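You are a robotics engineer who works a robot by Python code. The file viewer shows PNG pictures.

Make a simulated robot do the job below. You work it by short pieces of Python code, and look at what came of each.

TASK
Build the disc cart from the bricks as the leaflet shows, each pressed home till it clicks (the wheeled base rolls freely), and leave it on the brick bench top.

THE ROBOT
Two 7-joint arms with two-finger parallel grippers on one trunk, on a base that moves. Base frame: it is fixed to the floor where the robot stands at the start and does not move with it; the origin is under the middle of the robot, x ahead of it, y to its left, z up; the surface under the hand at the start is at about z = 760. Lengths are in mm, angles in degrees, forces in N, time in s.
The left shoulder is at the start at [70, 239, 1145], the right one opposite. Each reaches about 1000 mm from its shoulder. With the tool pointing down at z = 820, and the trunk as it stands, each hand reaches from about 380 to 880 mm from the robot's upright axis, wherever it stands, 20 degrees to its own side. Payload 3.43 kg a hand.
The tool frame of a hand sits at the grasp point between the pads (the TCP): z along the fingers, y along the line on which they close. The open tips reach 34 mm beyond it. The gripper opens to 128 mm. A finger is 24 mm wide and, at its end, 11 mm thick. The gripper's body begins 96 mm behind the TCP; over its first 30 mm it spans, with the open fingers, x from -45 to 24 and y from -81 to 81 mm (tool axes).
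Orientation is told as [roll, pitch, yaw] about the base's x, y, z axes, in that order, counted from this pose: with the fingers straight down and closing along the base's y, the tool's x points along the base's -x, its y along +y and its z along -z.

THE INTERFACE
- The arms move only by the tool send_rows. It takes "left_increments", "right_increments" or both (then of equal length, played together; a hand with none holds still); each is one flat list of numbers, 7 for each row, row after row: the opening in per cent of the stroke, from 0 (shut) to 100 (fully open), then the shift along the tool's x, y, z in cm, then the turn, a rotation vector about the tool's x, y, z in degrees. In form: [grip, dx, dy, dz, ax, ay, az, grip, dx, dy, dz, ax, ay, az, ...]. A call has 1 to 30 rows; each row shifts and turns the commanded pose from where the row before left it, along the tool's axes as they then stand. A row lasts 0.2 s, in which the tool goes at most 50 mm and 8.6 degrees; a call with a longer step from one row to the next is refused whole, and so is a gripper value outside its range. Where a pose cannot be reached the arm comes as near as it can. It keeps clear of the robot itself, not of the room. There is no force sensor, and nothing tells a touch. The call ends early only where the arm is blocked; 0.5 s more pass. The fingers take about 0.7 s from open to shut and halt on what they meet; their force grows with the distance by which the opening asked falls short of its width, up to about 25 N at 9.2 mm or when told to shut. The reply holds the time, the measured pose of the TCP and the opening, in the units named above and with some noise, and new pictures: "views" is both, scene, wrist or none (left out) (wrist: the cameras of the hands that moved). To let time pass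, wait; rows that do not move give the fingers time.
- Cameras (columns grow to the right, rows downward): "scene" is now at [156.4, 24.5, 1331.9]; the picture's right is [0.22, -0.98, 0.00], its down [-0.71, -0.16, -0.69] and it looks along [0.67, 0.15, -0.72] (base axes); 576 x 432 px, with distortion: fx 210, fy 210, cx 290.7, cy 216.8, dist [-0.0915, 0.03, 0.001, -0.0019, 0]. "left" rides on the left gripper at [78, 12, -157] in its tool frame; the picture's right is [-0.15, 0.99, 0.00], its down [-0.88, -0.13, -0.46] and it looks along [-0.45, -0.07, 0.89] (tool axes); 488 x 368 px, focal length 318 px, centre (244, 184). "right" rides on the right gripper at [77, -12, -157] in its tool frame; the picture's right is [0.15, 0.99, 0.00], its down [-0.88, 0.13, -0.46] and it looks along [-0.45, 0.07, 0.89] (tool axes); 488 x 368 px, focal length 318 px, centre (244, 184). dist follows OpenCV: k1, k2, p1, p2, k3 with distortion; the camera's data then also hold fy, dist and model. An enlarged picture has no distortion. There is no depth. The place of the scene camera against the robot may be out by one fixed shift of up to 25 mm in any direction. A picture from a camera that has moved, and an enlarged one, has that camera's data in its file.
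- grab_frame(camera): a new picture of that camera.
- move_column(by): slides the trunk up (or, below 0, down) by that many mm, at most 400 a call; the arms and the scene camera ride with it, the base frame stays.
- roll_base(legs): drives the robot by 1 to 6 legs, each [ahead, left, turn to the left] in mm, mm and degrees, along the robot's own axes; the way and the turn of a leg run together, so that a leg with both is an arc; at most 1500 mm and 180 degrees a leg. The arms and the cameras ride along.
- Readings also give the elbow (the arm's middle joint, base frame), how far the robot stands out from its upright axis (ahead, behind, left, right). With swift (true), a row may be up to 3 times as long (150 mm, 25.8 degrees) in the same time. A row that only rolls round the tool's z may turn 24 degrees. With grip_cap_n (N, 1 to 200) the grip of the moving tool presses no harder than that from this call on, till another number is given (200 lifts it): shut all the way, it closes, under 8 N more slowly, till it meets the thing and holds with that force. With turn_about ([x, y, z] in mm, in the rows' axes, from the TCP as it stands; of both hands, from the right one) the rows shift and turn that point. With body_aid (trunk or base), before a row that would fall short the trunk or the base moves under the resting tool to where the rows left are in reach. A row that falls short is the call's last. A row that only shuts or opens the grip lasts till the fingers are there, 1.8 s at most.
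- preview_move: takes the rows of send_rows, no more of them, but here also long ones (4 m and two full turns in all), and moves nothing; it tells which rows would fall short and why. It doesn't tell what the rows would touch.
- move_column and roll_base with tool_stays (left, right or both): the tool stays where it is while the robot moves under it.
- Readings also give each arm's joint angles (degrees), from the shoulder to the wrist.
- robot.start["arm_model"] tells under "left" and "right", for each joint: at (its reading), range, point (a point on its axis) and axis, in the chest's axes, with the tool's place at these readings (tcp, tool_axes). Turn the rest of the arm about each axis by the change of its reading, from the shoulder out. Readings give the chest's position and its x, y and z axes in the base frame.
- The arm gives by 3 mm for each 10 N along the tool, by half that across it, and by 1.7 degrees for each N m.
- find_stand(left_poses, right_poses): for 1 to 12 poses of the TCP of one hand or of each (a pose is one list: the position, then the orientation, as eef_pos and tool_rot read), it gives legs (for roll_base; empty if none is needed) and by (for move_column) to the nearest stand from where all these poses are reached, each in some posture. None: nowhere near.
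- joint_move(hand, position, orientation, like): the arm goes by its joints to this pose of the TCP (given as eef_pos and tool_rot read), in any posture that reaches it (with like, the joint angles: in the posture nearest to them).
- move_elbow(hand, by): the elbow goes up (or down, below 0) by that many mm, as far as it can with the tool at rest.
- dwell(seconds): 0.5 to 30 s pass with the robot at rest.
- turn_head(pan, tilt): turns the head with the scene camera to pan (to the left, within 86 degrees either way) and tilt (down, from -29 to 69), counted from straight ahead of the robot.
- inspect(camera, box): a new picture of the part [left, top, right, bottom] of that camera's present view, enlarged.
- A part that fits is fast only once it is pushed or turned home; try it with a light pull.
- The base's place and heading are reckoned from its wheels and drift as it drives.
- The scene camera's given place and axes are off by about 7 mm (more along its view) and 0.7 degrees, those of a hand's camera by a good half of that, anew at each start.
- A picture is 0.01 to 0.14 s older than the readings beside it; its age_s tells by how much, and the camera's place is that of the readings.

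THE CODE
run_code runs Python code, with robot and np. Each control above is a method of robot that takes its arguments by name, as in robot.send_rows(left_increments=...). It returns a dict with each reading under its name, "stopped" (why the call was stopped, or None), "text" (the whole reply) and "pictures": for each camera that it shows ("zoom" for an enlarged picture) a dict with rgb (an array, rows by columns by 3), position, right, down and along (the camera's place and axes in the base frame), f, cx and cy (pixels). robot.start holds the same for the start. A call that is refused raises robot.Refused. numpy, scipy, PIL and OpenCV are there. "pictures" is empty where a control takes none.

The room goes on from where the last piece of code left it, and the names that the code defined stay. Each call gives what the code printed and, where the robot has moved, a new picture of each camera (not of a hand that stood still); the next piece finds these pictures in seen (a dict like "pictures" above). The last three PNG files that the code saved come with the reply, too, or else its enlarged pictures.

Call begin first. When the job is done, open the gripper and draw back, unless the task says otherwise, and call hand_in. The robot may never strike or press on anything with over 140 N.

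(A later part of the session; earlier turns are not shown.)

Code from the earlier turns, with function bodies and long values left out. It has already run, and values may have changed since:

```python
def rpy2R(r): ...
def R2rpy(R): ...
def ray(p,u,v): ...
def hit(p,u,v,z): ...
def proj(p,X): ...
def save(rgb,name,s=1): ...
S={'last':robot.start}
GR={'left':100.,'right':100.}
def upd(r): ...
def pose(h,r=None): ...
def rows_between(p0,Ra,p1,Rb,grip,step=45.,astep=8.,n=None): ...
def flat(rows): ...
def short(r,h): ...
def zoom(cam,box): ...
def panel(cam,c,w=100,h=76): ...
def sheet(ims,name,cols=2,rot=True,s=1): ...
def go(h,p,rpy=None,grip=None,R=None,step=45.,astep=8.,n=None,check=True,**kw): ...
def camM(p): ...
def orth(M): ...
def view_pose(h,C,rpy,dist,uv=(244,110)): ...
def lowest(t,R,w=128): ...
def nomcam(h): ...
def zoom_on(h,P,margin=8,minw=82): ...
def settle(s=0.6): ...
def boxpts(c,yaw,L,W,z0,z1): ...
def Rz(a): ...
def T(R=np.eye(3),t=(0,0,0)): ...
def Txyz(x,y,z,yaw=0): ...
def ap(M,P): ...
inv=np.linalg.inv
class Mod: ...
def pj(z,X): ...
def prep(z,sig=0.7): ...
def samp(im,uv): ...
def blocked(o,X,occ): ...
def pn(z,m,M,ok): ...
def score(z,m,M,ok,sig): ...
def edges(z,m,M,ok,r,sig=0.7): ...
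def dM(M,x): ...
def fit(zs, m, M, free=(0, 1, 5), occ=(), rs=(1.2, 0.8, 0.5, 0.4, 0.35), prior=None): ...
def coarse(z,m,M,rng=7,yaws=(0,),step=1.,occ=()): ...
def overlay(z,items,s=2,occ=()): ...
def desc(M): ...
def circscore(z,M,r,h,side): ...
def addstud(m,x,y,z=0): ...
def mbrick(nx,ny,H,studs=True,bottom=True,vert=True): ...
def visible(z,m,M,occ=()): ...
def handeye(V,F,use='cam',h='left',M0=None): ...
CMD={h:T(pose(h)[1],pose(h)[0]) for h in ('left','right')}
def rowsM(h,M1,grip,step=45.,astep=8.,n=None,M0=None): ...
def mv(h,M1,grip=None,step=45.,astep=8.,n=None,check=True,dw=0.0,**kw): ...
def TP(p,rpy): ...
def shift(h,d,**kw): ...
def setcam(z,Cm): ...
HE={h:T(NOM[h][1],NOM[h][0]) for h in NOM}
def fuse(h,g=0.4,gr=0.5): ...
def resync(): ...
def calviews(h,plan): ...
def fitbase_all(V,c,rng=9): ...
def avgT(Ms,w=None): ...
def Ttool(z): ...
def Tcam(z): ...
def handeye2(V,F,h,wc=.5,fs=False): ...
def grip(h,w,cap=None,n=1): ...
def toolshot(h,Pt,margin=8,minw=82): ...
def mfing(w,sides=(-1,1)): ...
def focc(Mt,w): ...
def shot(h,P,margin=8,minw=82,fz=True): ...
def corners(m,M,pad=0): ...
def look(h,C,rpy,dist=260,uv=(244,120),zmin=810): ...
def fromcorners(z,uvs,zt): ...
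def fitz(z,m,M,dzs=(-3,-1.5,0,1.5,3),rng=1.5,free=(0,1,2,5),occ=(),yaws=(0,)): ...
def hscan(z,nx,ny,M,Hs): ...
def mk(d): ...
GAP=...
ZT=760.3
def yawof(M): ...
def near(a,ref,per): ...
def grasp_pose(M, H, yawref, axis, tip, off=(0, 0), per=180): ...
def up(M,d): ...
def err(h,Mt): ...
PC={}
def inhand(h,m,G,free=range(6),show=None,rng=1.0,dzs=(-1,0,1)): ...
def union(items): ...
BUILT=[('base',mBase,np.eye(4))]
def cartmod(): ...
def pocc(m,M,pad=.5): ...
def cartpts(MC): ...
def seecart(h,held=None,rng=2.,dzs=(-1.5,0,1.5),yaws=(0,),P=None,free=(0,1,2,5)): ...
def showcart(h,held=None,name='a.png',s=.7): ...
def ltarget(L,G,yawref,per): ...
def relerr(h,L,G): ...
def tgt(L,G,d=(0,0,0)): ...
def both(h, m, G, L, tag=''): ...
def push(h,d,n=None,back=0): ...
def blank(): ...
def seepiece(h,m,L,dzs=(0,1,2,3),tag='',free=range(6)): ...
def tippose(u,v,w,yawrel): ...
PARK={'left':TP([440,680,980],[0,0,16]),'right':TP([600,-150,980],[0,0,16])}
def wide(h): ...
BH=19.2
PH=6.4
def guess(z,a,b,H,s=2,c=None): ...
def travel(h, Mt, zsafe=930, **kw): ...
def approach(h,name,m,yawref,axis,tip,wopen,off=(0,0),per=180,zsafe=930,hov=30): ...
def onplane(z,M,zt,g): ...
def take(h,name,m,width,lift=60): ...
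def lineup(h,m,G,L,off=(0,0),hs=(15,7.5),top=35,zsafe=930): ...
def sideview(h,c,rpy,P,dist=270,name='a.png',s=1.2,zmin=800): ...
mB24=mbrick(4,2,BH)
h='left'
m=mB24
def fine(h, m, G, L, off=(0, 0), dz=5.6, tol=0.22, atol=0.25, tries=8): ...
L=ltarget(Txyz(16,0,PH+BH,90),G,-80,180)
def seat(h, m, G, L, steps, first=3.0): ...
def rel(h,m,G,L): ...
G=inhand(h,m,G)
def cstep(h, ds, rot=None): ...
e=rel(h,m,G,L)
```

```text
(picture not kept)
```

```python
def pressin(h,m,G,L,steps,aim=2.3):
    g0=G[2,3]
    for d in steps:
        r=push(h,d,n=int(np.ceil(d/2)));aim-=d;settle();G=both(h,m,G,L,'aim %.1f'%aim);e=relerr(h,L,G)
        if e[2]<1.0 or r['stopped'] or abs(G[2,3]-g0)>1.5 or max(abs(e[0]),abs(e[1]))>.9: break
    S['over']=e[2]+(G[2,3]-g0)-aim
    return G,e
G,e=pressin(h,m,G,L,(5,3,2,2,2));print(e,S['over']);blank()
```

```text
aim -2.7 rel [-0.09 -0.05  3.05 -0.09 -0.04  0.06] cart [600.04 370.51 791.73 100.55] 0.85 G [ 0.19  0.23 20.89] 0.95 tcp [597.1, 385.2, 841.2] [-0.3, 0.1, -79.3] 62.4
aim -5.7 rel [-0.11 -0.05  2.67 -0.08 -0.04  0.07] cart [600.26 369.95 792.14 100.52] 0.84 G [ 0.19  0.23 20.88] 0.95 tcp [597.1, 384.7, 841.6] [-0.3, 0.1, -79.3] 62.4
aim -7.7 rel [-0.16 -0.05 -0.02 -0.14 -0.02  0.07] cart [600.27 368.89 790.8  100.5 ] 0.82 G [ 0.16  0.23 20.95] 0.95 tcp [597.1, 382.8, 837.7] [-0.3, 0.1, -79.3] 62.4
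[-0.16 -0.05 -0.02 -0.14 -0.02  0.07] 7.683841804335821
at 296 s; pictures: scene, left, a.png
```

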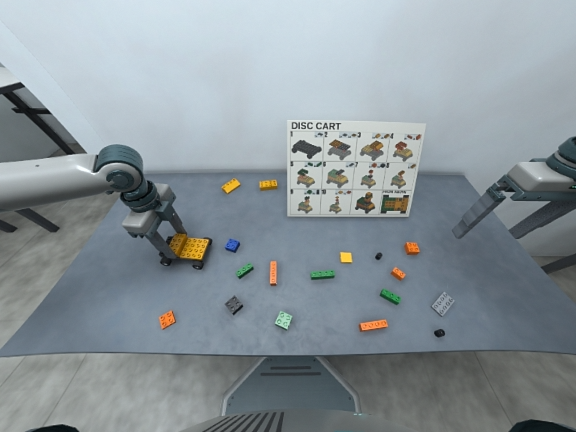

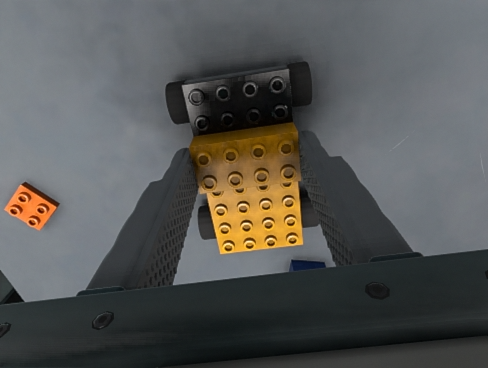

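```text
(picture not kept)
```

```python
def release(h,m,L,name,wopen,extra=2.,lift=35,check=True):
    if extra: push(h,extra)
    push(h,-(S['over']+extra-.7),n=3);grip(h,wopen);push(h,-lift,n=4);settle();resync()
    e=seepiece(h,m,L,dzs=(0,1.5,3),tag='released')
    if abs(e[2])<1 and max(abs(e[0]),abs(e[1]))<.7:
        BUILT.append((name,m,L));S['cart']=cartmod();print('BUILT',[b[0] for b in BUILT])
    else: print('NOT HOME?')
    save(overlay(S['zi'],[(m,S['Mi'])]),'a.png',.45)
    return e
e=release(h,m,L,'y24',76)
pc=setcam(dict(f=317.9,cx=244.,cy=184.),PARK['left']@HE['left']);nA=np.array([np.cos(np.radians(16.6)),np.sin(np.radians(16.6)),0]);nB=np.array([-nA[1],nA[0],0])
for uv in((263,175),(302,172)):
    p=hit(pc,*uv,0);print(p.round(),p@nA,p@nB)
print('slope a,b',PC['slope'][:3,3]@nA,PC['slope'][:3,3]@nB,'far',PC['y24far'][:3,3]@nA,PC['y24far'][:3,3]@nB,'leaflet',np.array([1000,178,0])@nB,np.array([863,140,0])@nB,'back',np.array([1049,186,0])@nA)
```

```text
released piece [-0.14 -0.   -0.09 -0.15 -0.12  0.06] 0.99 cart [599.85 369.99 792.03 100.52] 0.83 tip [16.21  0.35 45.83]
BUILT ['base', 'yplate', 'kplate', 'y24']
[885. 814.   0.] 1080.7450174631522 527.0149007819053
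[853. 964.   0.] 1092.6226745460363 679.8357986079478
slope a,b 969.5437809011033 107.93993192242262 far 965.8821397507404 -38.06004307342349 leaflet -115.10694915017986 -112.38390064537352 back 1058.4184169512498
at 300 s; pictures: scene, left, a.png
```

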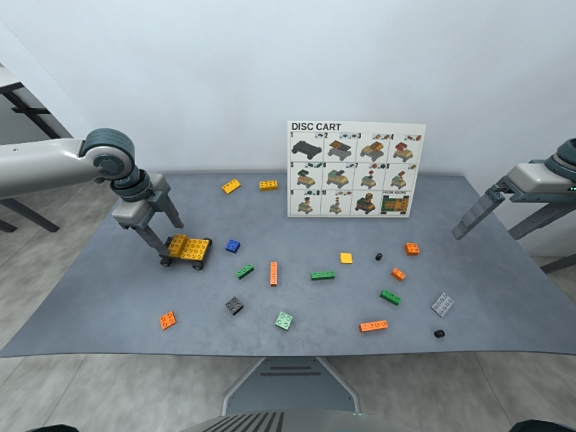

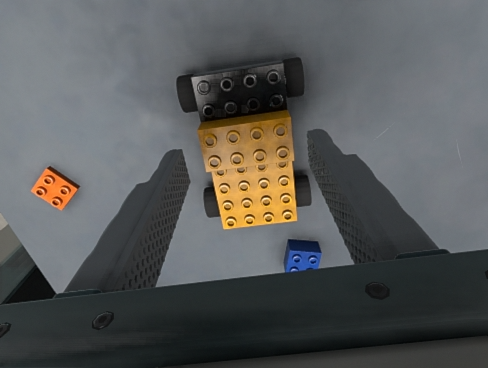

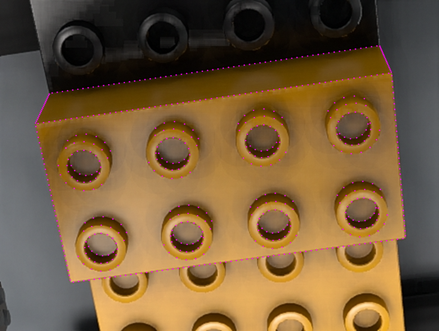

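```python
def mslope(y0=0.,lip=3.4):
    m=Mod();a=32-GAP;b=16-GAP;H=BH;upv=(0,0,1);ns=np.array([0,-(H-lip),b+y0]);ns=ns/np.linalg.norm(ns)
    for i in range(4): addstud(m,(i-1.5)*16,8)
    m.line((-a,b,0),(a,b,0),upv,(0,1,0),0,1.);m.line((-a,y0,0),(a,y0,0),upv,ns,0,1.)
    m.line((-a,-b,-H+lip),(a,-b,-H+lip),ns,(0,-1,0),0,1.)
    for s in(-1,1):
        m.line((-a,s*b,-H),(a,s*b,-H),(0,0,-1),(0,s,0),2,1.);m.line((s*a,-b,-H),(s*a,b,-H),(0,0,-1),(s,0,0),2,1.)
        m.line((s*a,y0,0),(s*a,b,0),upv,(s,0,0),0,1.);m.line((s*a,y0,0),(s*a,-b,-H+lip),ns,(s,0,0),0,1.)
        m.line((s*a,b,0),(s*a,b,-H),(0,1,0),(s,0,0),3,1.);m.line((s*a,-b,-H+lip),(s*a,-b,-H),(0,-1,0),(s,0,0),3,1.)
    m.boxes=[(np.array([-a,-b,-H]),np.array([a,b,-H+lip])),(np.array([-a,y0,-H]),np.array([a,b,0]))]
    for f in(.33,.66): m.boxes.append((np.array([-a,y0-f*(b+y0),-H]),np.array([a,b,-f*(H-lip)])))
    m.dims=(4,2,H);return m.done()
def corners(m,M,pad=0):
    lo=np.min([b[0] for b in m.boxes],0)-[pad,pad,0];hi=np.max([b[1] for b in m.boxes],0)+[pad,pad,4]
    return ap(M,np.array([[x,y,z] for x in(lo[0],hi[0]) for y in(lo[1],hi[1]) for z in(lo[2],hi[2])]))
mSl=mslope();PC['slope']=PC['slope']@Txyz(0,-8,0)
Mg=grasp_pose(PC['slope'],BH,66,'x',3,per=360);print(R2rpy(Mg[:3,:3]))
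Mh=up(Mg,70);Mh[:3,3]-=60*nA
travel(h,Mh,grip=82/1.28);settle();fuse(h);print(S['last']['stands out'],S['last']['left_joint angles'],S['last']['left_eef_pos'])
z=shot(h,corners(mSl,PC['slope'],8));M=coarse(z,mSl,PC['slope'],rng=7,yaws=(-4,-2,0,2,4));M,i=fitz(z,mSl,M);print(desc(M),i['good'])
save(overlay(z,[(mSl,M)]),'a.png',.8)
```

```text
[ 0.          0.         65.91872164]
[757.0, 299.0, 532.0, 735.0] [87.7, 34.9, -92.0, 83.1, 88.3, -86.1, 97.8] [838.5, 356.5, 868.4]
[897.27 372.8  778.27   0.     0.   -23.95] 0.76
at 308 s; pictures: scene, left, a.png
```

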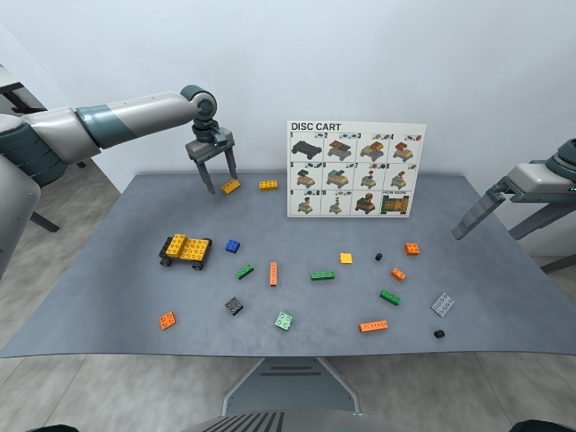

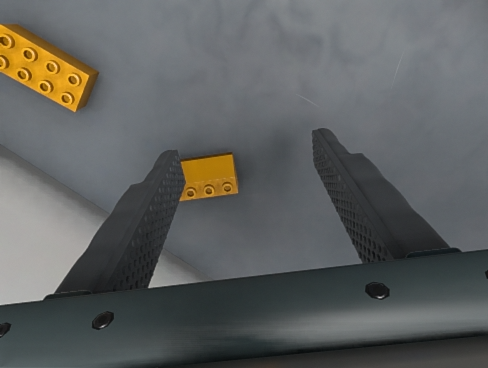

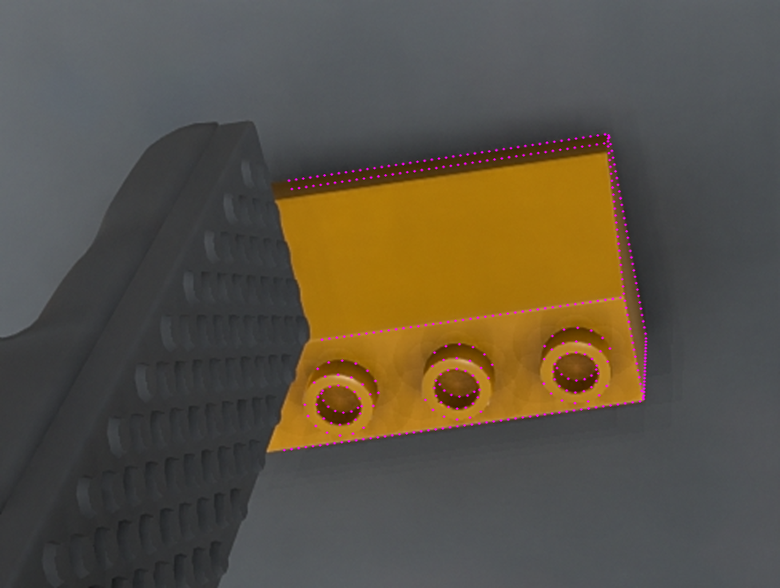

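```python
mSl=mslope(lip=6.4);m=mSl;PC['slope']=M
M=approach(h,'slope',m,66,'x',3,82,off=(0,2),per=360,zsafe=860)
G=take(h,'slope',m,64)
```

```text
hover [897.15 372.09 778.24 -24.14] 0.97 0.063 j [85.7, 27.4, -92.1, 64.7, 88.1, -84.4, 87.4]
near [896.66 372.87 778.4  -24.  ] 0.93 0.06
at [897.16 372.55 778.65 -23.97] 0.89 0.071 err [-0.71 -0.18 -0.04 -0.05  0.05 -0.18]
closed at 62.8
inhand [ 1.59  0.24 17.7 ] [-0.41 -0.07 89.87] good 0.95 0.058 4dof [ 1.45  0.22 17.86] w 62.8
inhand [ 1.57  0.25 17.72] [-0.21 -0.26 89.95] good 0.98 0.063 4dof [ 1.64  0.24 17.62] w 62.8
at 317 s; pictures: scene, left, a.png
```

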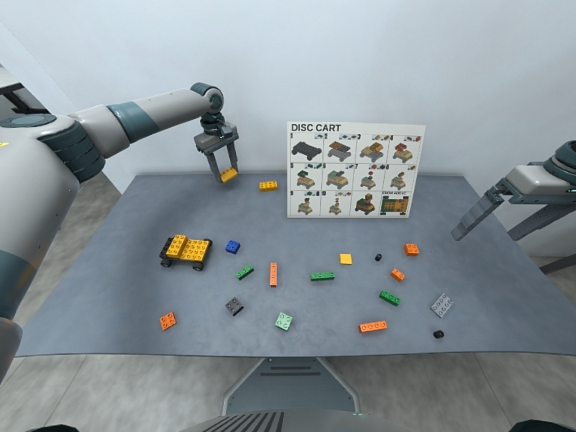

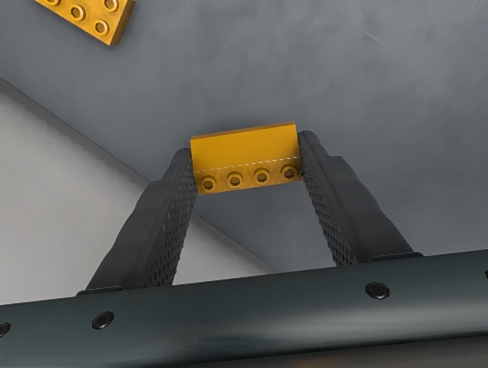

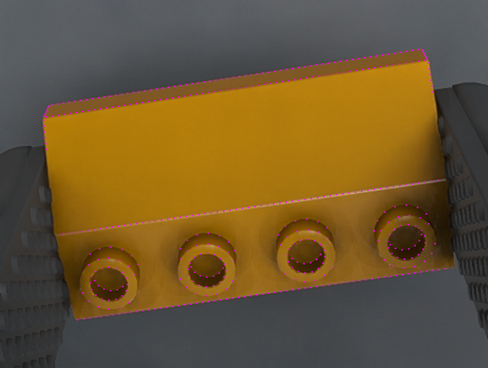

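```python
def land(h,m,G,L,bias=(0,0),tries=6,tol=.5,hov=6.0,aim=2.0):
    D=np.zeros(3);sm=[];bias=np.array(bias,float)
    def see():
        settle();e=rel(h,m,G,L);return e
    e=relerr(h,L,G)
    for k in range(tries):
        for j in range(3):
            if abs(e[5])>.33 or max(abs(e[3]),abs(e[4]))>.6:
                mv(h,tgt(L,G,(e[0],e[1],max(e[2],hov+1))),step=3);e=see();sm=[];print(' turn',e)
        sm.append(e[:3]-D);eh=D+np.mean(sm[-3:],0)
        d=np.r_[bias-eh[:2],hov-eh[2]];cstep(h,[d/2]*2);D+=d;e=see();print(' hover',e,S['ic']['good'])
        sm.append(e[:3]-D);eh=D+np.mean(sm[-3:],0)
        if np.abs(e[:2]-bias).max()>.7:
            d=np.r_[bias-eh[:2],.8];cstep(h,[d]);D+=d;e=see();print(' again',e);sm.append(e[:3]-D);eh=D+np.mean(sm[-3:],0)
        d=np.r_[bias-(eh[:2]+e[:2])/2,0];dz=aim-eh[2]
        cstep(h,[d+[0,0,dz*.15],(0,0,dz*.45),(0,0,dz*.4)]);D+=d+[0,0,dz];e=see();print('landed',e,S['ic']['good'])
        if np.abs(e[:2]).max()<tol and e[2]<3.95: return e
        d=np.array([0,0,hov+1-aim]);cstep(h,[d/2]*2);D+=d;e=see();sm=[];print(' up',e)
    raise RuntimeError('no landing')
L=Txyz(48,0,PH+BH,90);print(R2rpy(tgt(L,G)[:3,:3]))
Mh=CMD[h].copy();Mh[:3,3]+=-80*nA+[0,0,40];mv(h,Mh)
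lineup(h,m,G,L,off=(2,0),hs=(24,9))
e=land(h,m,G,L,bias=(-.15,0));showcart(h,s=.5)
```

```text
[  0.26213693   0.20761779 -79.5283524 ]
cart [600.11 370.06 791.46 100.37] 0.87 0.085 [ 1.73  1.36 36.72  0.13  0.    0.42]
cart [600.1  369.5  791.51 100.5 ] 0.85 0.093 [ 2.47  0.37 23.97  0.11  0.02 -0.11]
cart [599.47 369.81 791.71 100.52] 0.84 0.087 [ 1.53 -0.55  8.67  0.12 -0.   -0.09]
 hover [ 0.08  0.5   6.26  0.17  0.   -0.1 ] 0.86
landed [-0.12  0.02  3.49  0.2  -0.05 -0.07] 0.87
at 331 s; pictures: scene, left, a.png
```

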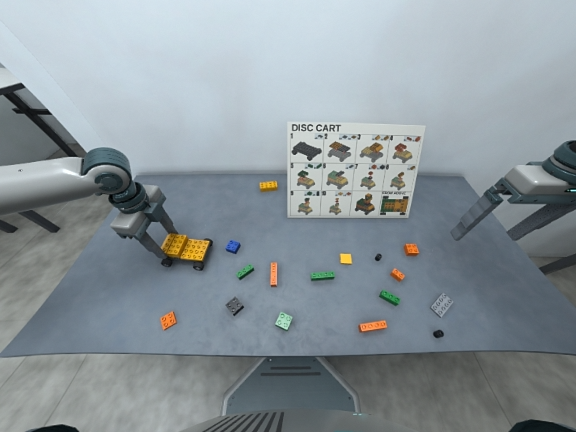

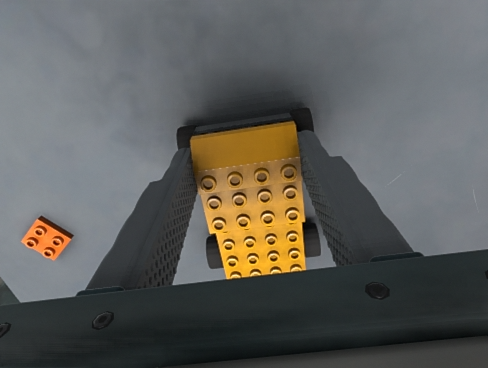

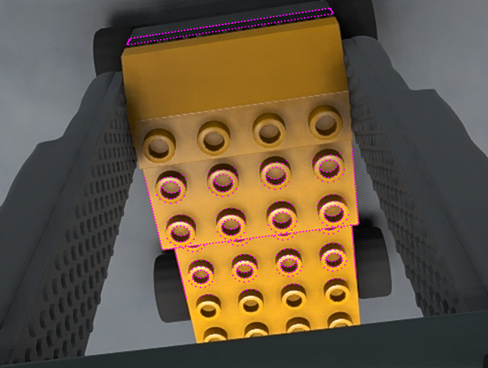

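```python
G,e=pressin(h,m,G,L,(5,3,2,2,2),aim=2.0);print(e,S['over'])
if e[2]<1: e=release(h,m,L,'slope',76)
```

```text
aim -3.0 rel [-0.34  0.06  2.81  0.16 -0.77 -0.07] cart [600.15 369.26 791.65 100.48] 0.86 G [ 1.42  0.21 17.91] 0.95 tcp [591.4, 413.7, 839.0] [0.2, 0.3, -79.7] 62.8
aim -6.0 rel [-0.48  0.08  2.21  0.34 -1.07 -0.15] cart [600.37 368.76 791.78 100.47] 0.86 G [ 1.26  0.19 18.28] 0.93 tcp [591.5, 413.4, 838.7] [0.2, 0.5, -79.7] 62.8
aim -8.0 rel [-0.19  0.07  0.02 -0.14 -0.76  0.06] cart [600.17 368.03 792.91 100.44] 0.86 G [ 1.47  0.21 17.8 ] 0.95 tcp [591.3, 412.4, 835.4] [0.1, 0.4, -79.6] 62.8
[-0.19  0.07  0.02 -0.14 -0.76  0.06] 8.100722665421717
released piece [-0.08 -0.02  0.34 -0.03 -0.5   0.01] 0.98 cart [600.2  369.97 791.89 100.43] 0.92 tip [45.35  1.06 43.5 ]
BUILT ['base', 'yplate', 'kplate', 'y24', 'slope']
at 339 s; pictures: scene, left, a.png
```

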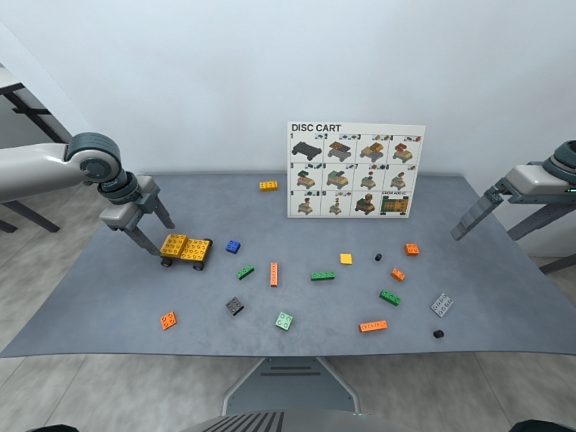

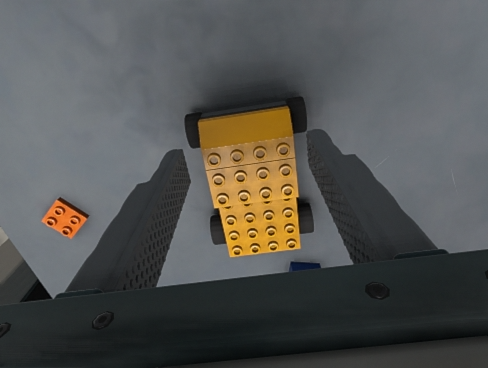

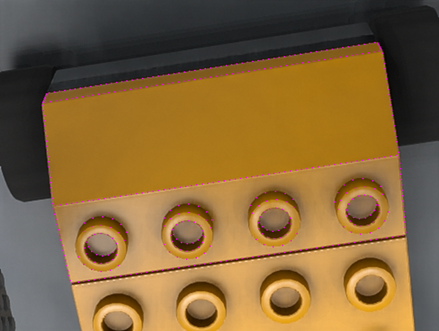

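```python
m=mB24;print(desc(PC['y24far']))
Mg=grasp_pose(PC['y24far'],BH,-65,'y',5,off=(-10,0));print(Mg[:3,3]@nB)
Mh=up(Mg,60);Mh[:3,3]+=50*nB-30*nA
travel(h,Mh,zsafe=900,grip=60/1.28);settle();fuse(h);print(S['last']['stands out'],S['last']['left_elbow'])
z=shot(h,corners(m,PC['y24far'],8));M=coarse(z,m,PC['y24far'],rng=7,yaws=(-4,-2,0,2,4));M,i=fitz(z,m,M);print(desc(M),i['good']);PC['y24far']=M
r=robot.inspect(camera='scene',box=[170,60,370,210])
```

```text
[936.5  239.47 779.5    0.     0.   -65.44]
-28.15648167031703
[789.0, 299.0, 455.0, 735.0] [586.2, 442.6, 1120.6]
[940.65 237.   778.93   0.     0.   -65.16] 0.91
at 345 s; pictures: scene, left, 742_zoom.png, 743_zoom.png
```

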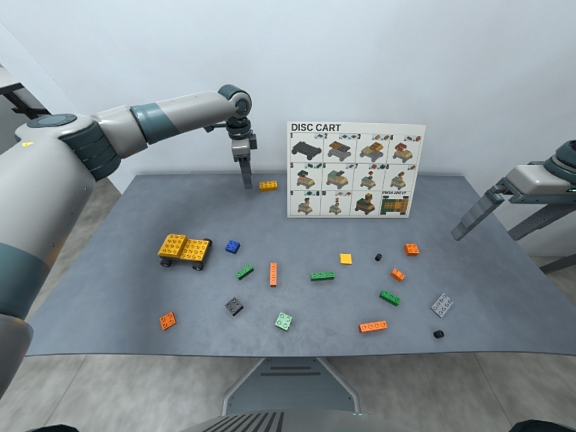

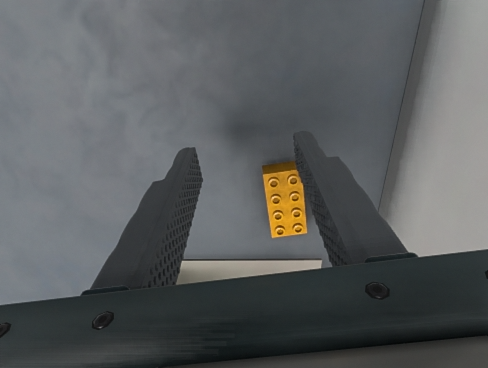

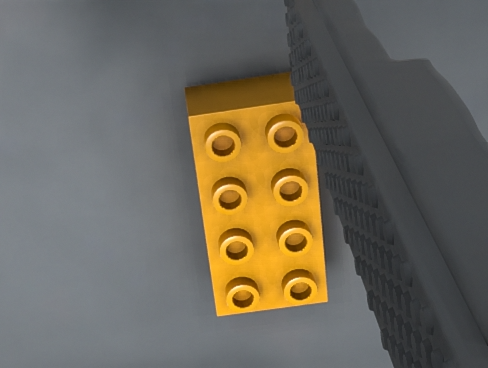

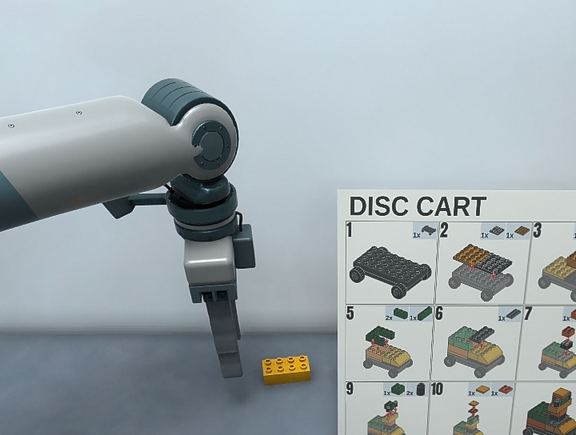

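```python
M=approach(h,'y24far',m,-65,'y',5,48,off=(-12,0),zsafe=850,hov=25)
G=take(h,'y24far',m,32,lift=45)
shift(h,60*nB-60*nA)
def putdown(h,name,m,G,xy,yaw,wopen,zsafe=860):
    Mp=Txyz(xy[0],xy[1],ZT-.6+m.dims[2],yaw);Mt=Mp@inv(G)
    travel(h,up(Mt,8),zsafe);settle();fuse(h);mv(h,up(Mt,-.5),step=3,dw=.5);grip(h,wopen);shift(h,[0,0,50],step=20,dw=.5)
    z=shot(h,corners(m,Mp,6));M=coarse(z,m,Mp,rng=4,yaws=(-2,0,2));M,i=fitz(z,m,M);print(desc(M),i['good']);PC[name]=M
putdown(h,'y24far',m,G,(735,350),-65+10,48);blank()
```

```text
hover [940.24 236.99 779.2  -65.17] 0.95 0.071 j [84.8, 14.2, -91.2, 59.1, 86.8, -85.0, -36.1]
near [939.77 237.09 779.07 -65.01] 0.94 0.061
at [940.12 237.2  778.78 -65.18] 0.94 0.067 err [ 0.13 -0.2   0.06 -0.14  0.22  0.22]
closed at 30.8
inhand [-12.03   0.16  19.78] [-0.34  0.13  0.2 ] good 0.92 0.06 4dof [-11.99   0.16  19.7 ] w 30.8
inhand [-12.06   0.18  19.86] [-0.51  0.28  0.24] good 0.92 0.059 4dof [-12.08   0.18  19.9 ] w 30.8
[738.2  351.8  779.94   0.     0.   -57.06] 0.97
at 364 s; pictures: scene, left, a.png
```

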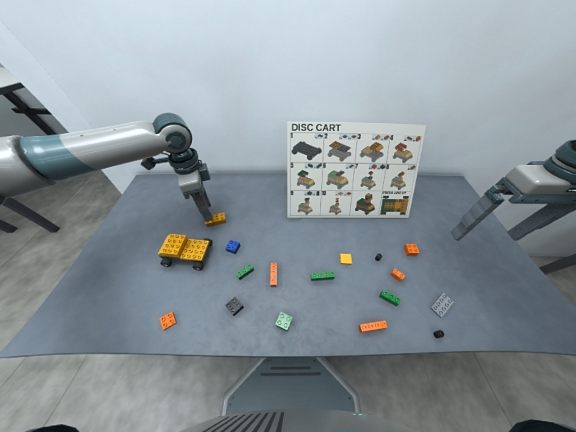

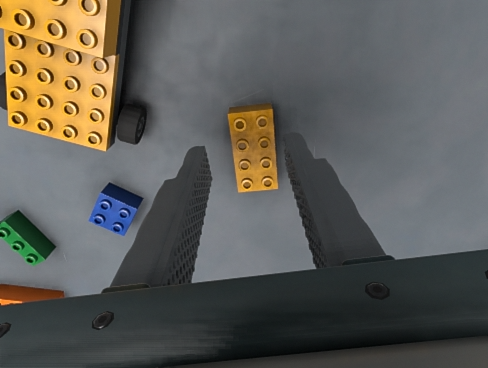

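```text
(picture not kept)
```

```python
shift('left',[0,0,110]);mv('left',TP([590,420,990],[0,0,16]),grip=100)
r=upd(robot.roll_base(legs=[[-110,0,0],[0,235,0]]));print(r['stopped'],r['robot x, y, heading']);settle();resync()
mv('right',TP([545,90,1000],[0,0,16]),dw=.6);fuse('right');W3=wide('right');save(W3['rgb'],'a.png',2)
```

```text
None [65.6, 137.7, 16.3]
at 374 s; pictures: scene, right, left, a.png
```

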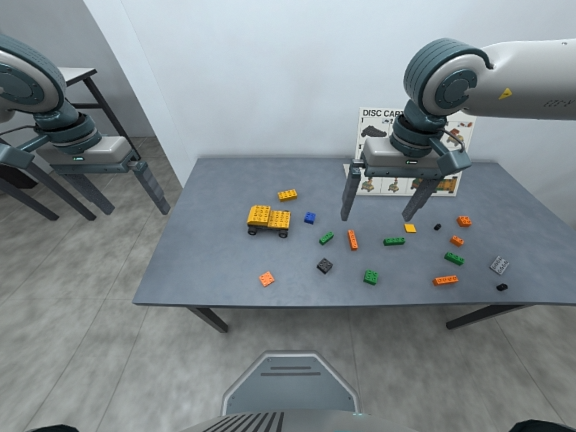

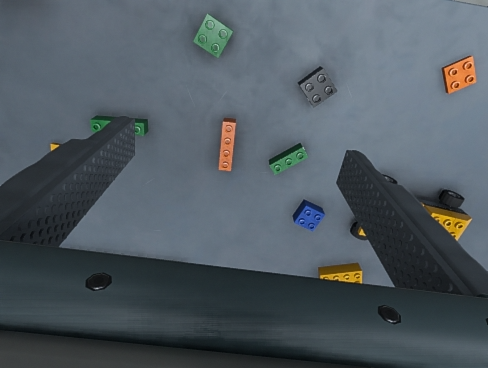

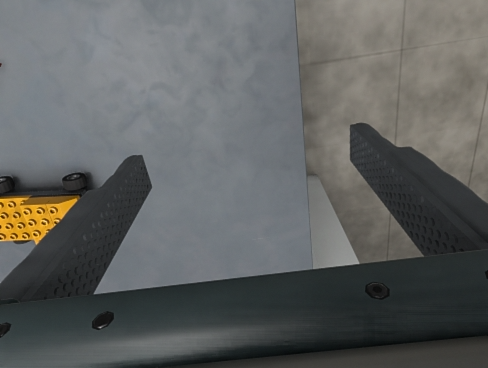

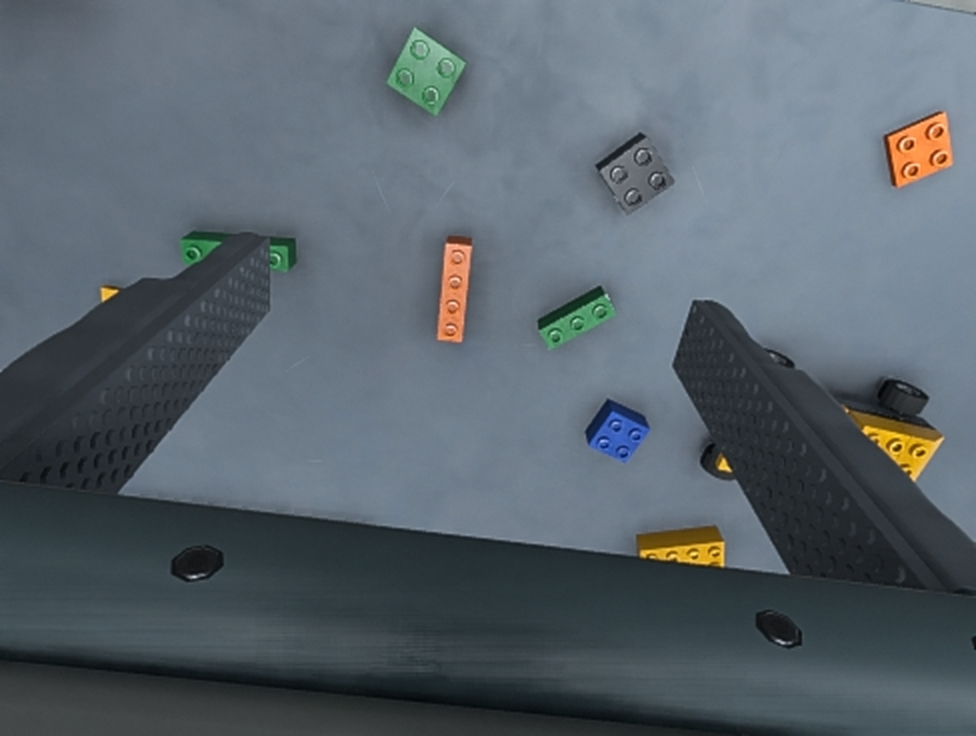

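```python
PC['g22']=guess(W3,(420,49),(446,68),BH,c=[(420,49),(431,96)])
PC['k22']=guess(W3,(618,175),(644,157),BH,c=[(618,175),(658,180)])
PC['oplate']=guess(W3,(907,144),(936,131),PH,c=[(907,144),(940,158)])
PC['o14L']=guess(W3,(458,257),(451,329),BH);PC['g13L']=guess(W3,(555,336),(600,312),BH);PC['g14']=guess(W3,(192,254),(276,259),BH)
PC['blue']=guess(W3,(616,425),(636,434),BH,c=[(616,425),(623,452)])
for k in('g22','k22','oplate','o14L','g13L','g14','blue'): print(k,desc(PC[k])[[0,1,2,5]])
mv('right',PARK['right'])
h='left';look(h,ap(S['MC'],[0,0,10]),[0,0,-80],290,uv=(244,130))
z,i=seecart(h,rng=12,yaws=(-2,-1,0,1,2));print(desc(S['MC']),i['good'])
def holdpose(u=36,w=8,tilt=45,back=0):
    M=S['MC']@T(rpy2R([0,-tilt,180]),(u,0,w));return M@T(np.eye(3),(0,0,-34-back))
Mh=holdpose(back=70);print(R2rpy(Mh[:3,:3]),Mh[:3,3])
print(robot.preview_move(left_increments=flat(rowsM(h,Mh,70)+rowsM(h,holdpose(),70,M0=Mh)))['text']);showcart(h,s=.45)
```

```text
g22 [504.61  37.83 779.5   80.46]
k22 [504.75 167.25 779.5  150.11]
oplate [424.96 312.39 766.7  140.51]
o14L [611.89 100.08 779.5   17.85]
g13L [598.3  178.3  779.5  145.42]
g14 [644.75 -29.29 779.5  110.94]
blue [661.8  245.1  779.5   87.76]
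[604.64 368.44 791.9    0.     0.   100.42] 0.73
[ -0.         -45.         -79.58459447] [584.83227338 476.17431359 873.43820658]
every row is in reach
at 379 s; pictures: scene, right, left, a.png
```

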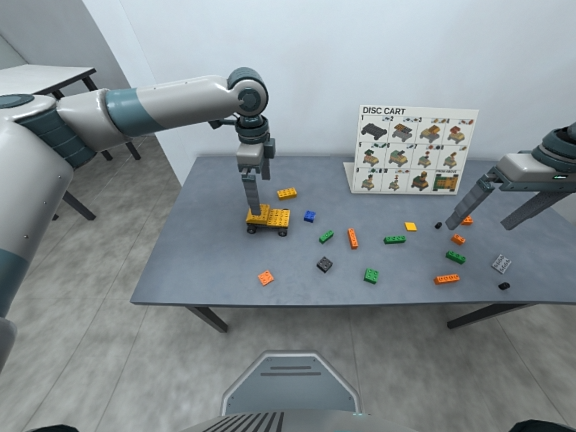

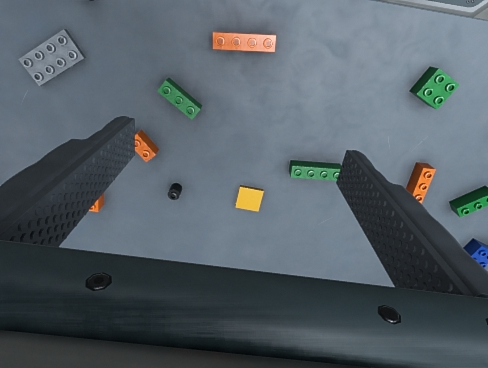

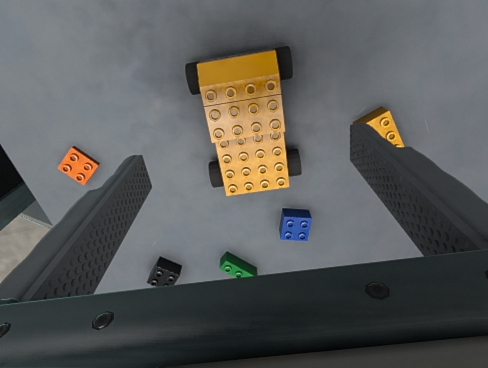

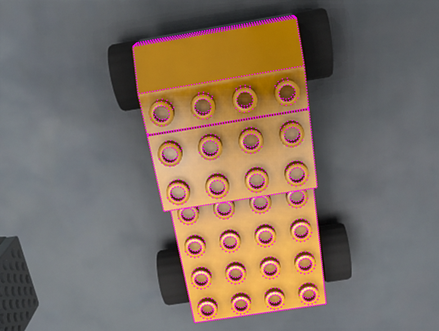

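```python
def other(h): return 'left' if h=='right' else 'right'
_shot=shot
def shot(h,P,margin=8,minw=82,fz=True):
    z=_shot(h,P,margin,minw,fz);o=other(h)
    if np.linalg.norm(CMD[o][:3,3]-CMD[h][:3,3])<300:
        z['occ']=z['occ']+[(M,lo-2,hi+2) for M,lo,hi in focc(CMD[o],S['last'][o+'_width'])]
    return z
mv(h,holdpose(24,7,back=70),grip=84/1.28,dw=.6);fuse(h)
z,i=seecart(h,rng=3);print(desc(S['MC']),i['good'])
mv(h,holdpose(24,7),step=15,dw=.6);z,i=seecart(h,rng=3);print(desc(S['MC']),i['good'],err(h,holdpose(24,7)))
print(grip(h,67),grip(h,0,cap=18));settle();z,i=seecart(h,rng=2);print(desc(S['MC']),i['good'],S['last']['left_joint angles']);showcart(h,s=.45)
```

```text
[605.08 367.9  792.41   0.     0.   100.39] 0.67
[605.13 367.82 792.14   0.     0.   100.28] 0.6 [0.09 0.11 0.08 0.06 0.09 0.13]
67.4 63.7
[605.41 366.79 791.85   0.     0.   100.24] 0.56 [61.7, 45.3, -71.2, 98.8, 105.8, -61.0, -55.1]
at 387 s; pictures: scene, left, a.png
```

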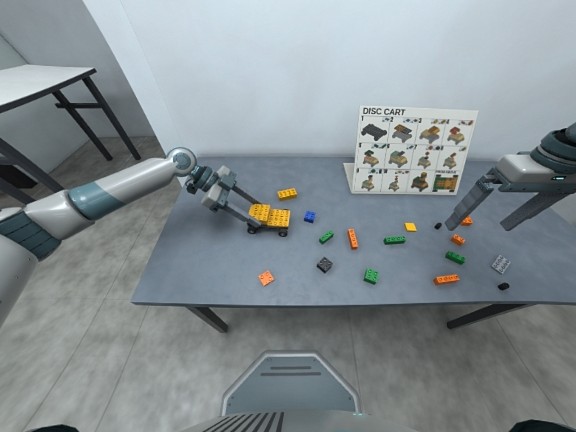

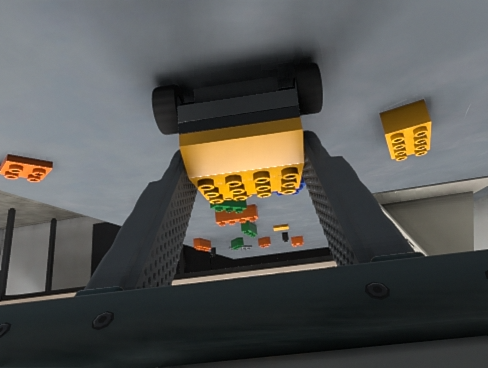

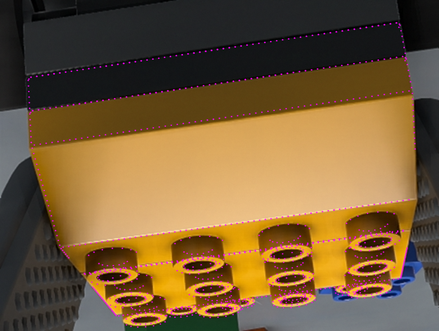

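```python
def approach(h,name,m,yawref,axis,tip,wopen,off=(0,0),per=180,zsafe=930,hov=30,rng=9):
    M=PC[name];H=m.dims[2]
    gp=lambda M: grasp_pose(M,H,yawref,axis,tip,off,per) if per>1 else TP(ap(T(Rz(yawref),M[:3,3]),[off[0],off[1],-H+tip+34]),[0,0,yawref])
    fr=(0,1,2,5) if per>1 else (0,1,2)
    travel(h,up(gp(M),H+hov),zsafe,grip=max(wopen,70)/1.28);settle();fuse(h)
    z=shot(h,corners(m,M,10));M=coarse(z,m,M,rng=rng,yaws=(-9,-6,-3,0,3,6,9) if per>1 else (0,));M,i=fitz(z,m,M,yaws=(-1.5,0,1.5) if per>1 else (0,),free=fr);print('hover',desc(M)[[0,1,2,5]],i['good'],i['med'],'j',S['last'][h+'_joint angles'])
    if i['good']<.5 or abs(M[2,3]-ZT-H)>3:
        save(overlay(z,[(m,M)]),'a.png',.6);raise RuntimeError('doubtful fit')
    M=onplane(z,M,ZT+H,.6)
    mv(h,up(gp(M),H+12),grip=wopen/1.28,n=3)
    mv(h,up(gp(M),8),step=15,dw=.6)
    z=shot(h,corners(m,M,3));M,i=fitz(z,m,M,free=fr);print('near',desc(M)[[0,1,2,5]],i['good'],i['med']);M=onplane(z,M,ZT+H,.4)
    mv(h,gp(M),step=5,dw=.6)
    z=shot(h,corners(m,M,3));M,i=fitz(z,m,M,dzs=(-1,0,1),free=fr);print('at',desc(M)[[0,1,2,5]],i['good'],i['med'],'err',err(h,gp(M)))
    PC[name]=M;S['zi']=z;S['Mi']=M;save(overlay(z,[(m,M)]),'a.png',.45)
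    return M
mB12=mbrick(2,1,BH);mB13=mbrick(3,1,BH);mB14=mbrick(4,1,BH);mB22=mbrick(2,2,BH);mP24=mbrick(4,2,PH);mP22=mbrick(2,2,PH)
h='right';m=mB12
M=approach(h,'o12',m,-100,'y',6.2,34)
G=take(h,'o12',m,16)
```

```text
hover [ 704.17 -233.31  780.04   59.98] 0.9 0.05 j [87.3, 78.9, -95.4, 104.9, -92.7, 82.1, -18.5]
near [ 703.75 -233.15  780.56   60.23] 0.99 0.049
at [ 703.57 -233.05  780.09   60.21] 0.98 0.056 err [ 0.13 -0.32 -0.37  0.22  0.03  0.05]
closed at 14.8
inhand [ 0.48  0.4  20.94] [  -0.23    0.07 -179.91] good 0.95 0.056 4dof [ 0.48  0.39 20.94] w 14.8
inhand [ 0.55  0.4  20.78] [  -0.41    0.   -179.91] good 0.97 0.054 4dof [ 0.54  0.4  20.8 ] w 14.8
at 401 s; pictures: scene, right, a.png
```

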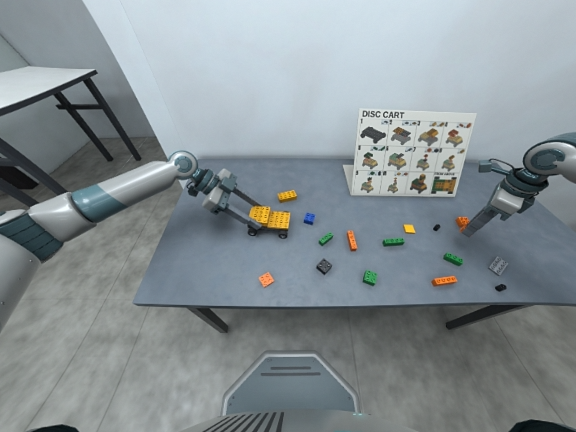

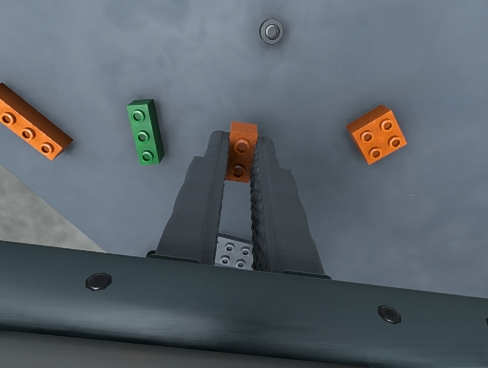

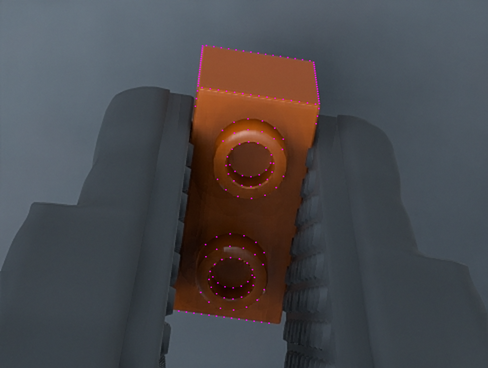

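```python
L=ltarget(Txyz(-56,0,PH+BH,90),G,10,180)
lineup(h,m,G,L,hs=(18,9))
e=land(h,m,G,L);showcart(h,s=.5)
```

```text
cart [604.05 369.93 794.01 100.36] 0.88 0.057 [-4.86 -1.29 31.86  0.11  0.24 -0.07]
cart [605.   369.78 793.53 100.38] 0.89 0.059 [ 0.42  0.42 18.95  0.16 -0.08 -0.12]
cart [604.78 369.78 793.64 100.33] 0.87 0.06 [-0.23 -0.15  8.53 -0.08 -0.04 -0.05]
 hover [ 0.6  -0.02  6.48 -0.11 -0.07 -0.06] 0.87
landed [-0.09 -0.01  3.26 -0.14 -0.12 -0.07] 0.87
at 414 s; pictures: scene, right, a.png
```

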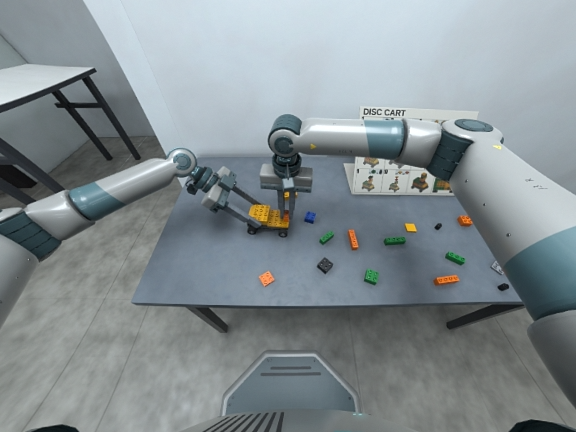

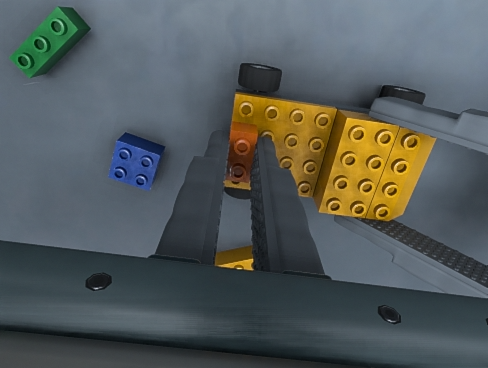

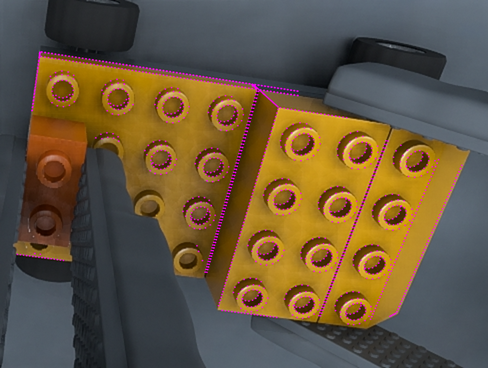

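```python
G,e=pressin(h,m,G,L,(2.5,2,2,2),aim=2.0);print(e,S['over'])
if e[2]<1: e=release(h,m,L,'o12',27,extra=3)
```

```text
aim -0.5 rel [-0.14  0.44  3.48  0.56  0.32 -0.06] cart [604.83 369.84 792.9  100.35] 0.87 G [ 1.    0.34 19.72] 0.91 tcp [615.6, 314.8, 841.1] [0.6, -0.2, 10.4] 14.8
aim -2.5 rel [-0.11  0.09  0.35 -0.27  0.34 -0.24] cart [604.44 369.76 794.12 100.33] 0.86 G [ 0.66  0.39 20.48] 0.96 tcp [614.8, 314.1, 839.3] [0.6, -0.1, 10.3] 14.8
[-0.11  0.09  0.35 -0.27  0.34 -0.24] 2.540868458213913
released piece [-0.06  0.14  0.53 -0.25  0.31 -0.23] 0.9 cart [604.6  369.4  792.58 100.4 ] 0.87 tip [-57.09  -0.64  47.55]
BUILT ['base', 'yplate', 'kplate', 'y24', 'slope', 'o12']
at 420 s; pictures: scene, right, a.png
```

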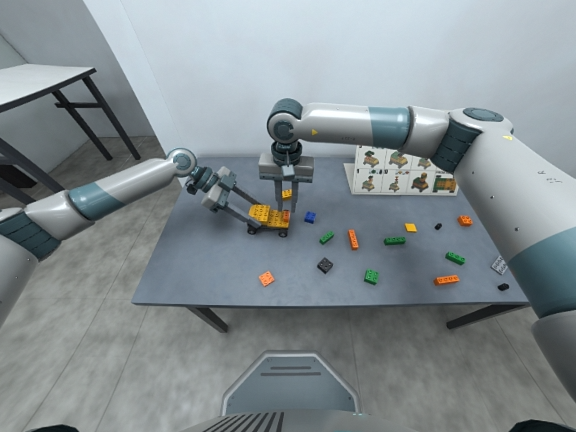

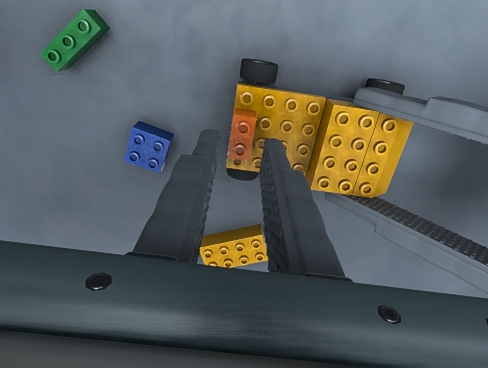

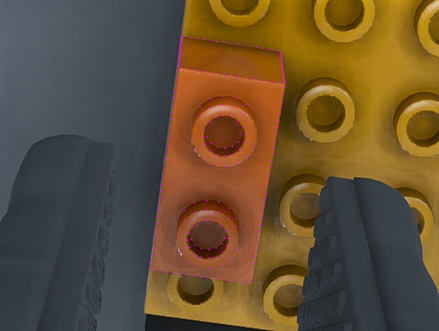

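```python
m=mB14
M=approach(h,'o14L',m,17,'y',6.2,34,off=(-3,0))
G=take(h,'o14L',m,16)
L=ltarget(Txyz(-32,24,PH+BH,0),G,-80,180)
lineup(h,m,G,L,off=(-1.5,1.5),hs=(26,9),top=40)
```

```text
hover [613.86 101.03 780.47  18.1 ] 0.87 0.092 j [81.7, 43.6, -90.0, 120.7, -98.2, 87.9, -104.2]
near [613.89 100.94 780.15  18.12] 0.95 0.067
at [613.54 101.12 779.88  17.86] 0.95 0.075 err [-0.03 -0.14  0.13 -0.21 -0.1   0.37]
closed at 14.7
inhand [-3.23  0.34 21.27] [-0.21 -0.31  0.29] good 0.95 0.052 4dof [-3.18  0.34 21.11] w 14.7
inhand [-3.23  0.32 21.3 ] [ 0.27 -0.2   0.37] good 0.96 0.049 4dof [-3.27  0.34 21.38] w 14.7
cart [605.12 369.2  792.25 100.34] 0.8 0.101 [-1.13  1.63 40.63 -0.02 -0.17  0.34]
cart [605.14 368.78 791.94 100.47] 0.8 0.105 [-1.2   1.39 26.26  0.03 -0.06 -0.2 ]
cart [604.83 369.23 792.04 100.44] 0.8 0.111 [-1.76  1.37  8.89 -0.17 -0.03 -0.16]
at 442 s; pictures: scene, right, a.png
```

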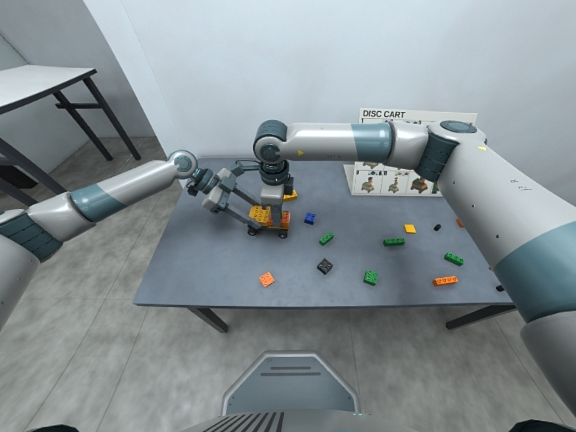

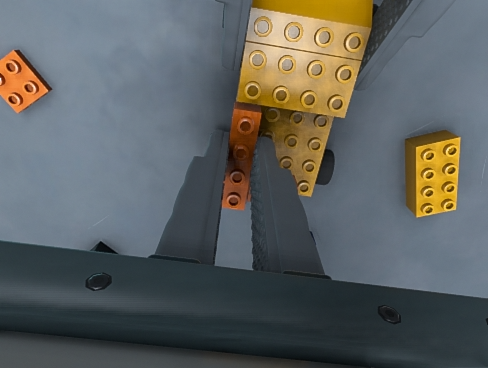

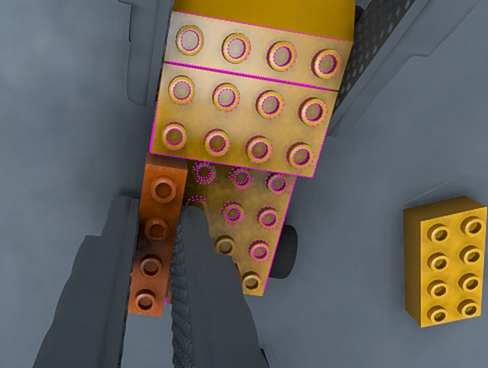

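```python
def pressin(h,m,G,L,steps,aim=2.0):
    for d in steps:
        r=push(h,d,n=int(np.ceil(d/2)));aim-=d;settle();e=rel(h,m,G,L)
        z2=shot(h,corners(m,CMD[h]@G),fz=False);M,j=fitz(z2,m,CMD[h]@G,dzs=(-2,-1,0,1),rng=1.5);G2=inv(CMD[h])@M;slip=(G2[:3,3]-G[:3,3]).round(2)
        print('aim %.1f'%aim,e,S['ic']['good'],'slip',slip,j['good'])
        if e[2]<1.0 or r['stopped'] or abs(slip[2])>2 or max(abs(e[0]),abs(e[1]))>.9: break
    S['over']=e[2]-aim
    return e,slip
def finish(h,m,G,L,name,steps,wopen,bias=(0,0),extra=3,**kw):
    e=land(h,m,G,L,bias=bias,**kw);e,slip=pressin(h,m,G,L,steps)
    if e[2]<1 and abs(slip[2])<1.5: return release(h,m,L,name,wopen,extra=extra)
    print('NOT CLICKED');showcart(h,s=.5)
e=finish(h,m,G,L,'o14L',(4,2,2,2),25,bias=(.1,-.1))
```

```text
hover [-0.09  0.28  5.81 -0.26 -0.05 -0.17] 0.82
landed [ 0.15  0.35  3.51 -0.26 -0.05 -0.26] 0.82
aim -2.0 [ 0.18  0.24  1.31 -0.17 -0.03 -0.28] 0.8 slip [ 0.02 -0.04 -0.11] 0.81
aim -4.0 [ 0.18  0.23  0.14 -0.13 -0.03 -0.3 ] 0.81 slip [ 0.04 -0.04 -0.18] 0.81
released piece [ 0.47  0.21  1.13 -0.04 -0.72 -0.11] 0.99 cart [604.8  369.02 792.05 100.26] 0.8 tip [-28.47  23.74  46.57]
NOT HOME?
at 452 s; pictures: scene, right, a.png
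```

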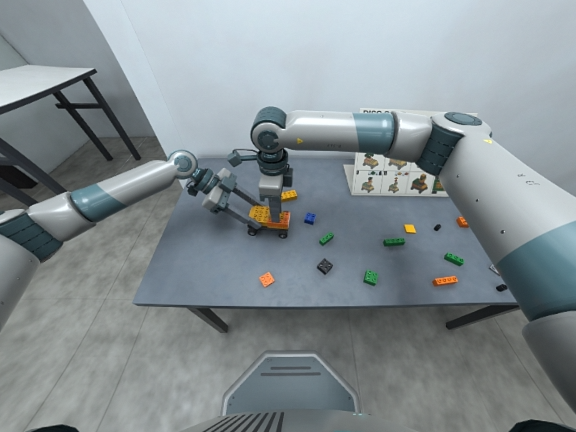

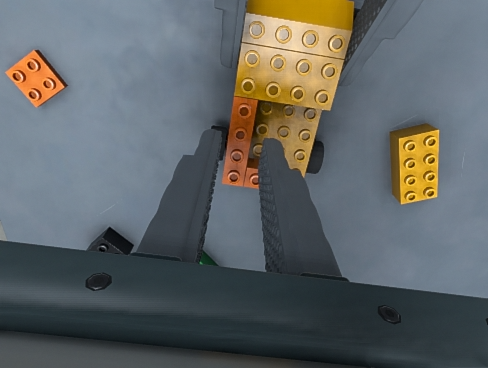

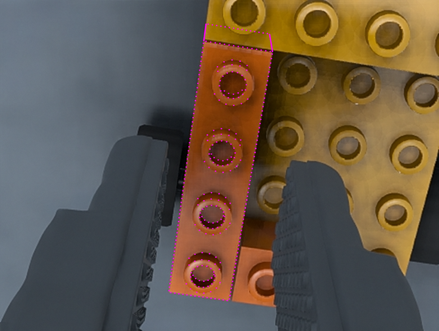

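```python
shift(h,[0,0,50],grip=100)
z=sideview(h,[-30,0,15],[0,-36,30],[[-66,-32,0],[20,-32,30],[20,32,0],[-66,32,30],[-66,32,-5]],dist=270)
```

```text
at 457 s; pictures: scene, right, a.png
```

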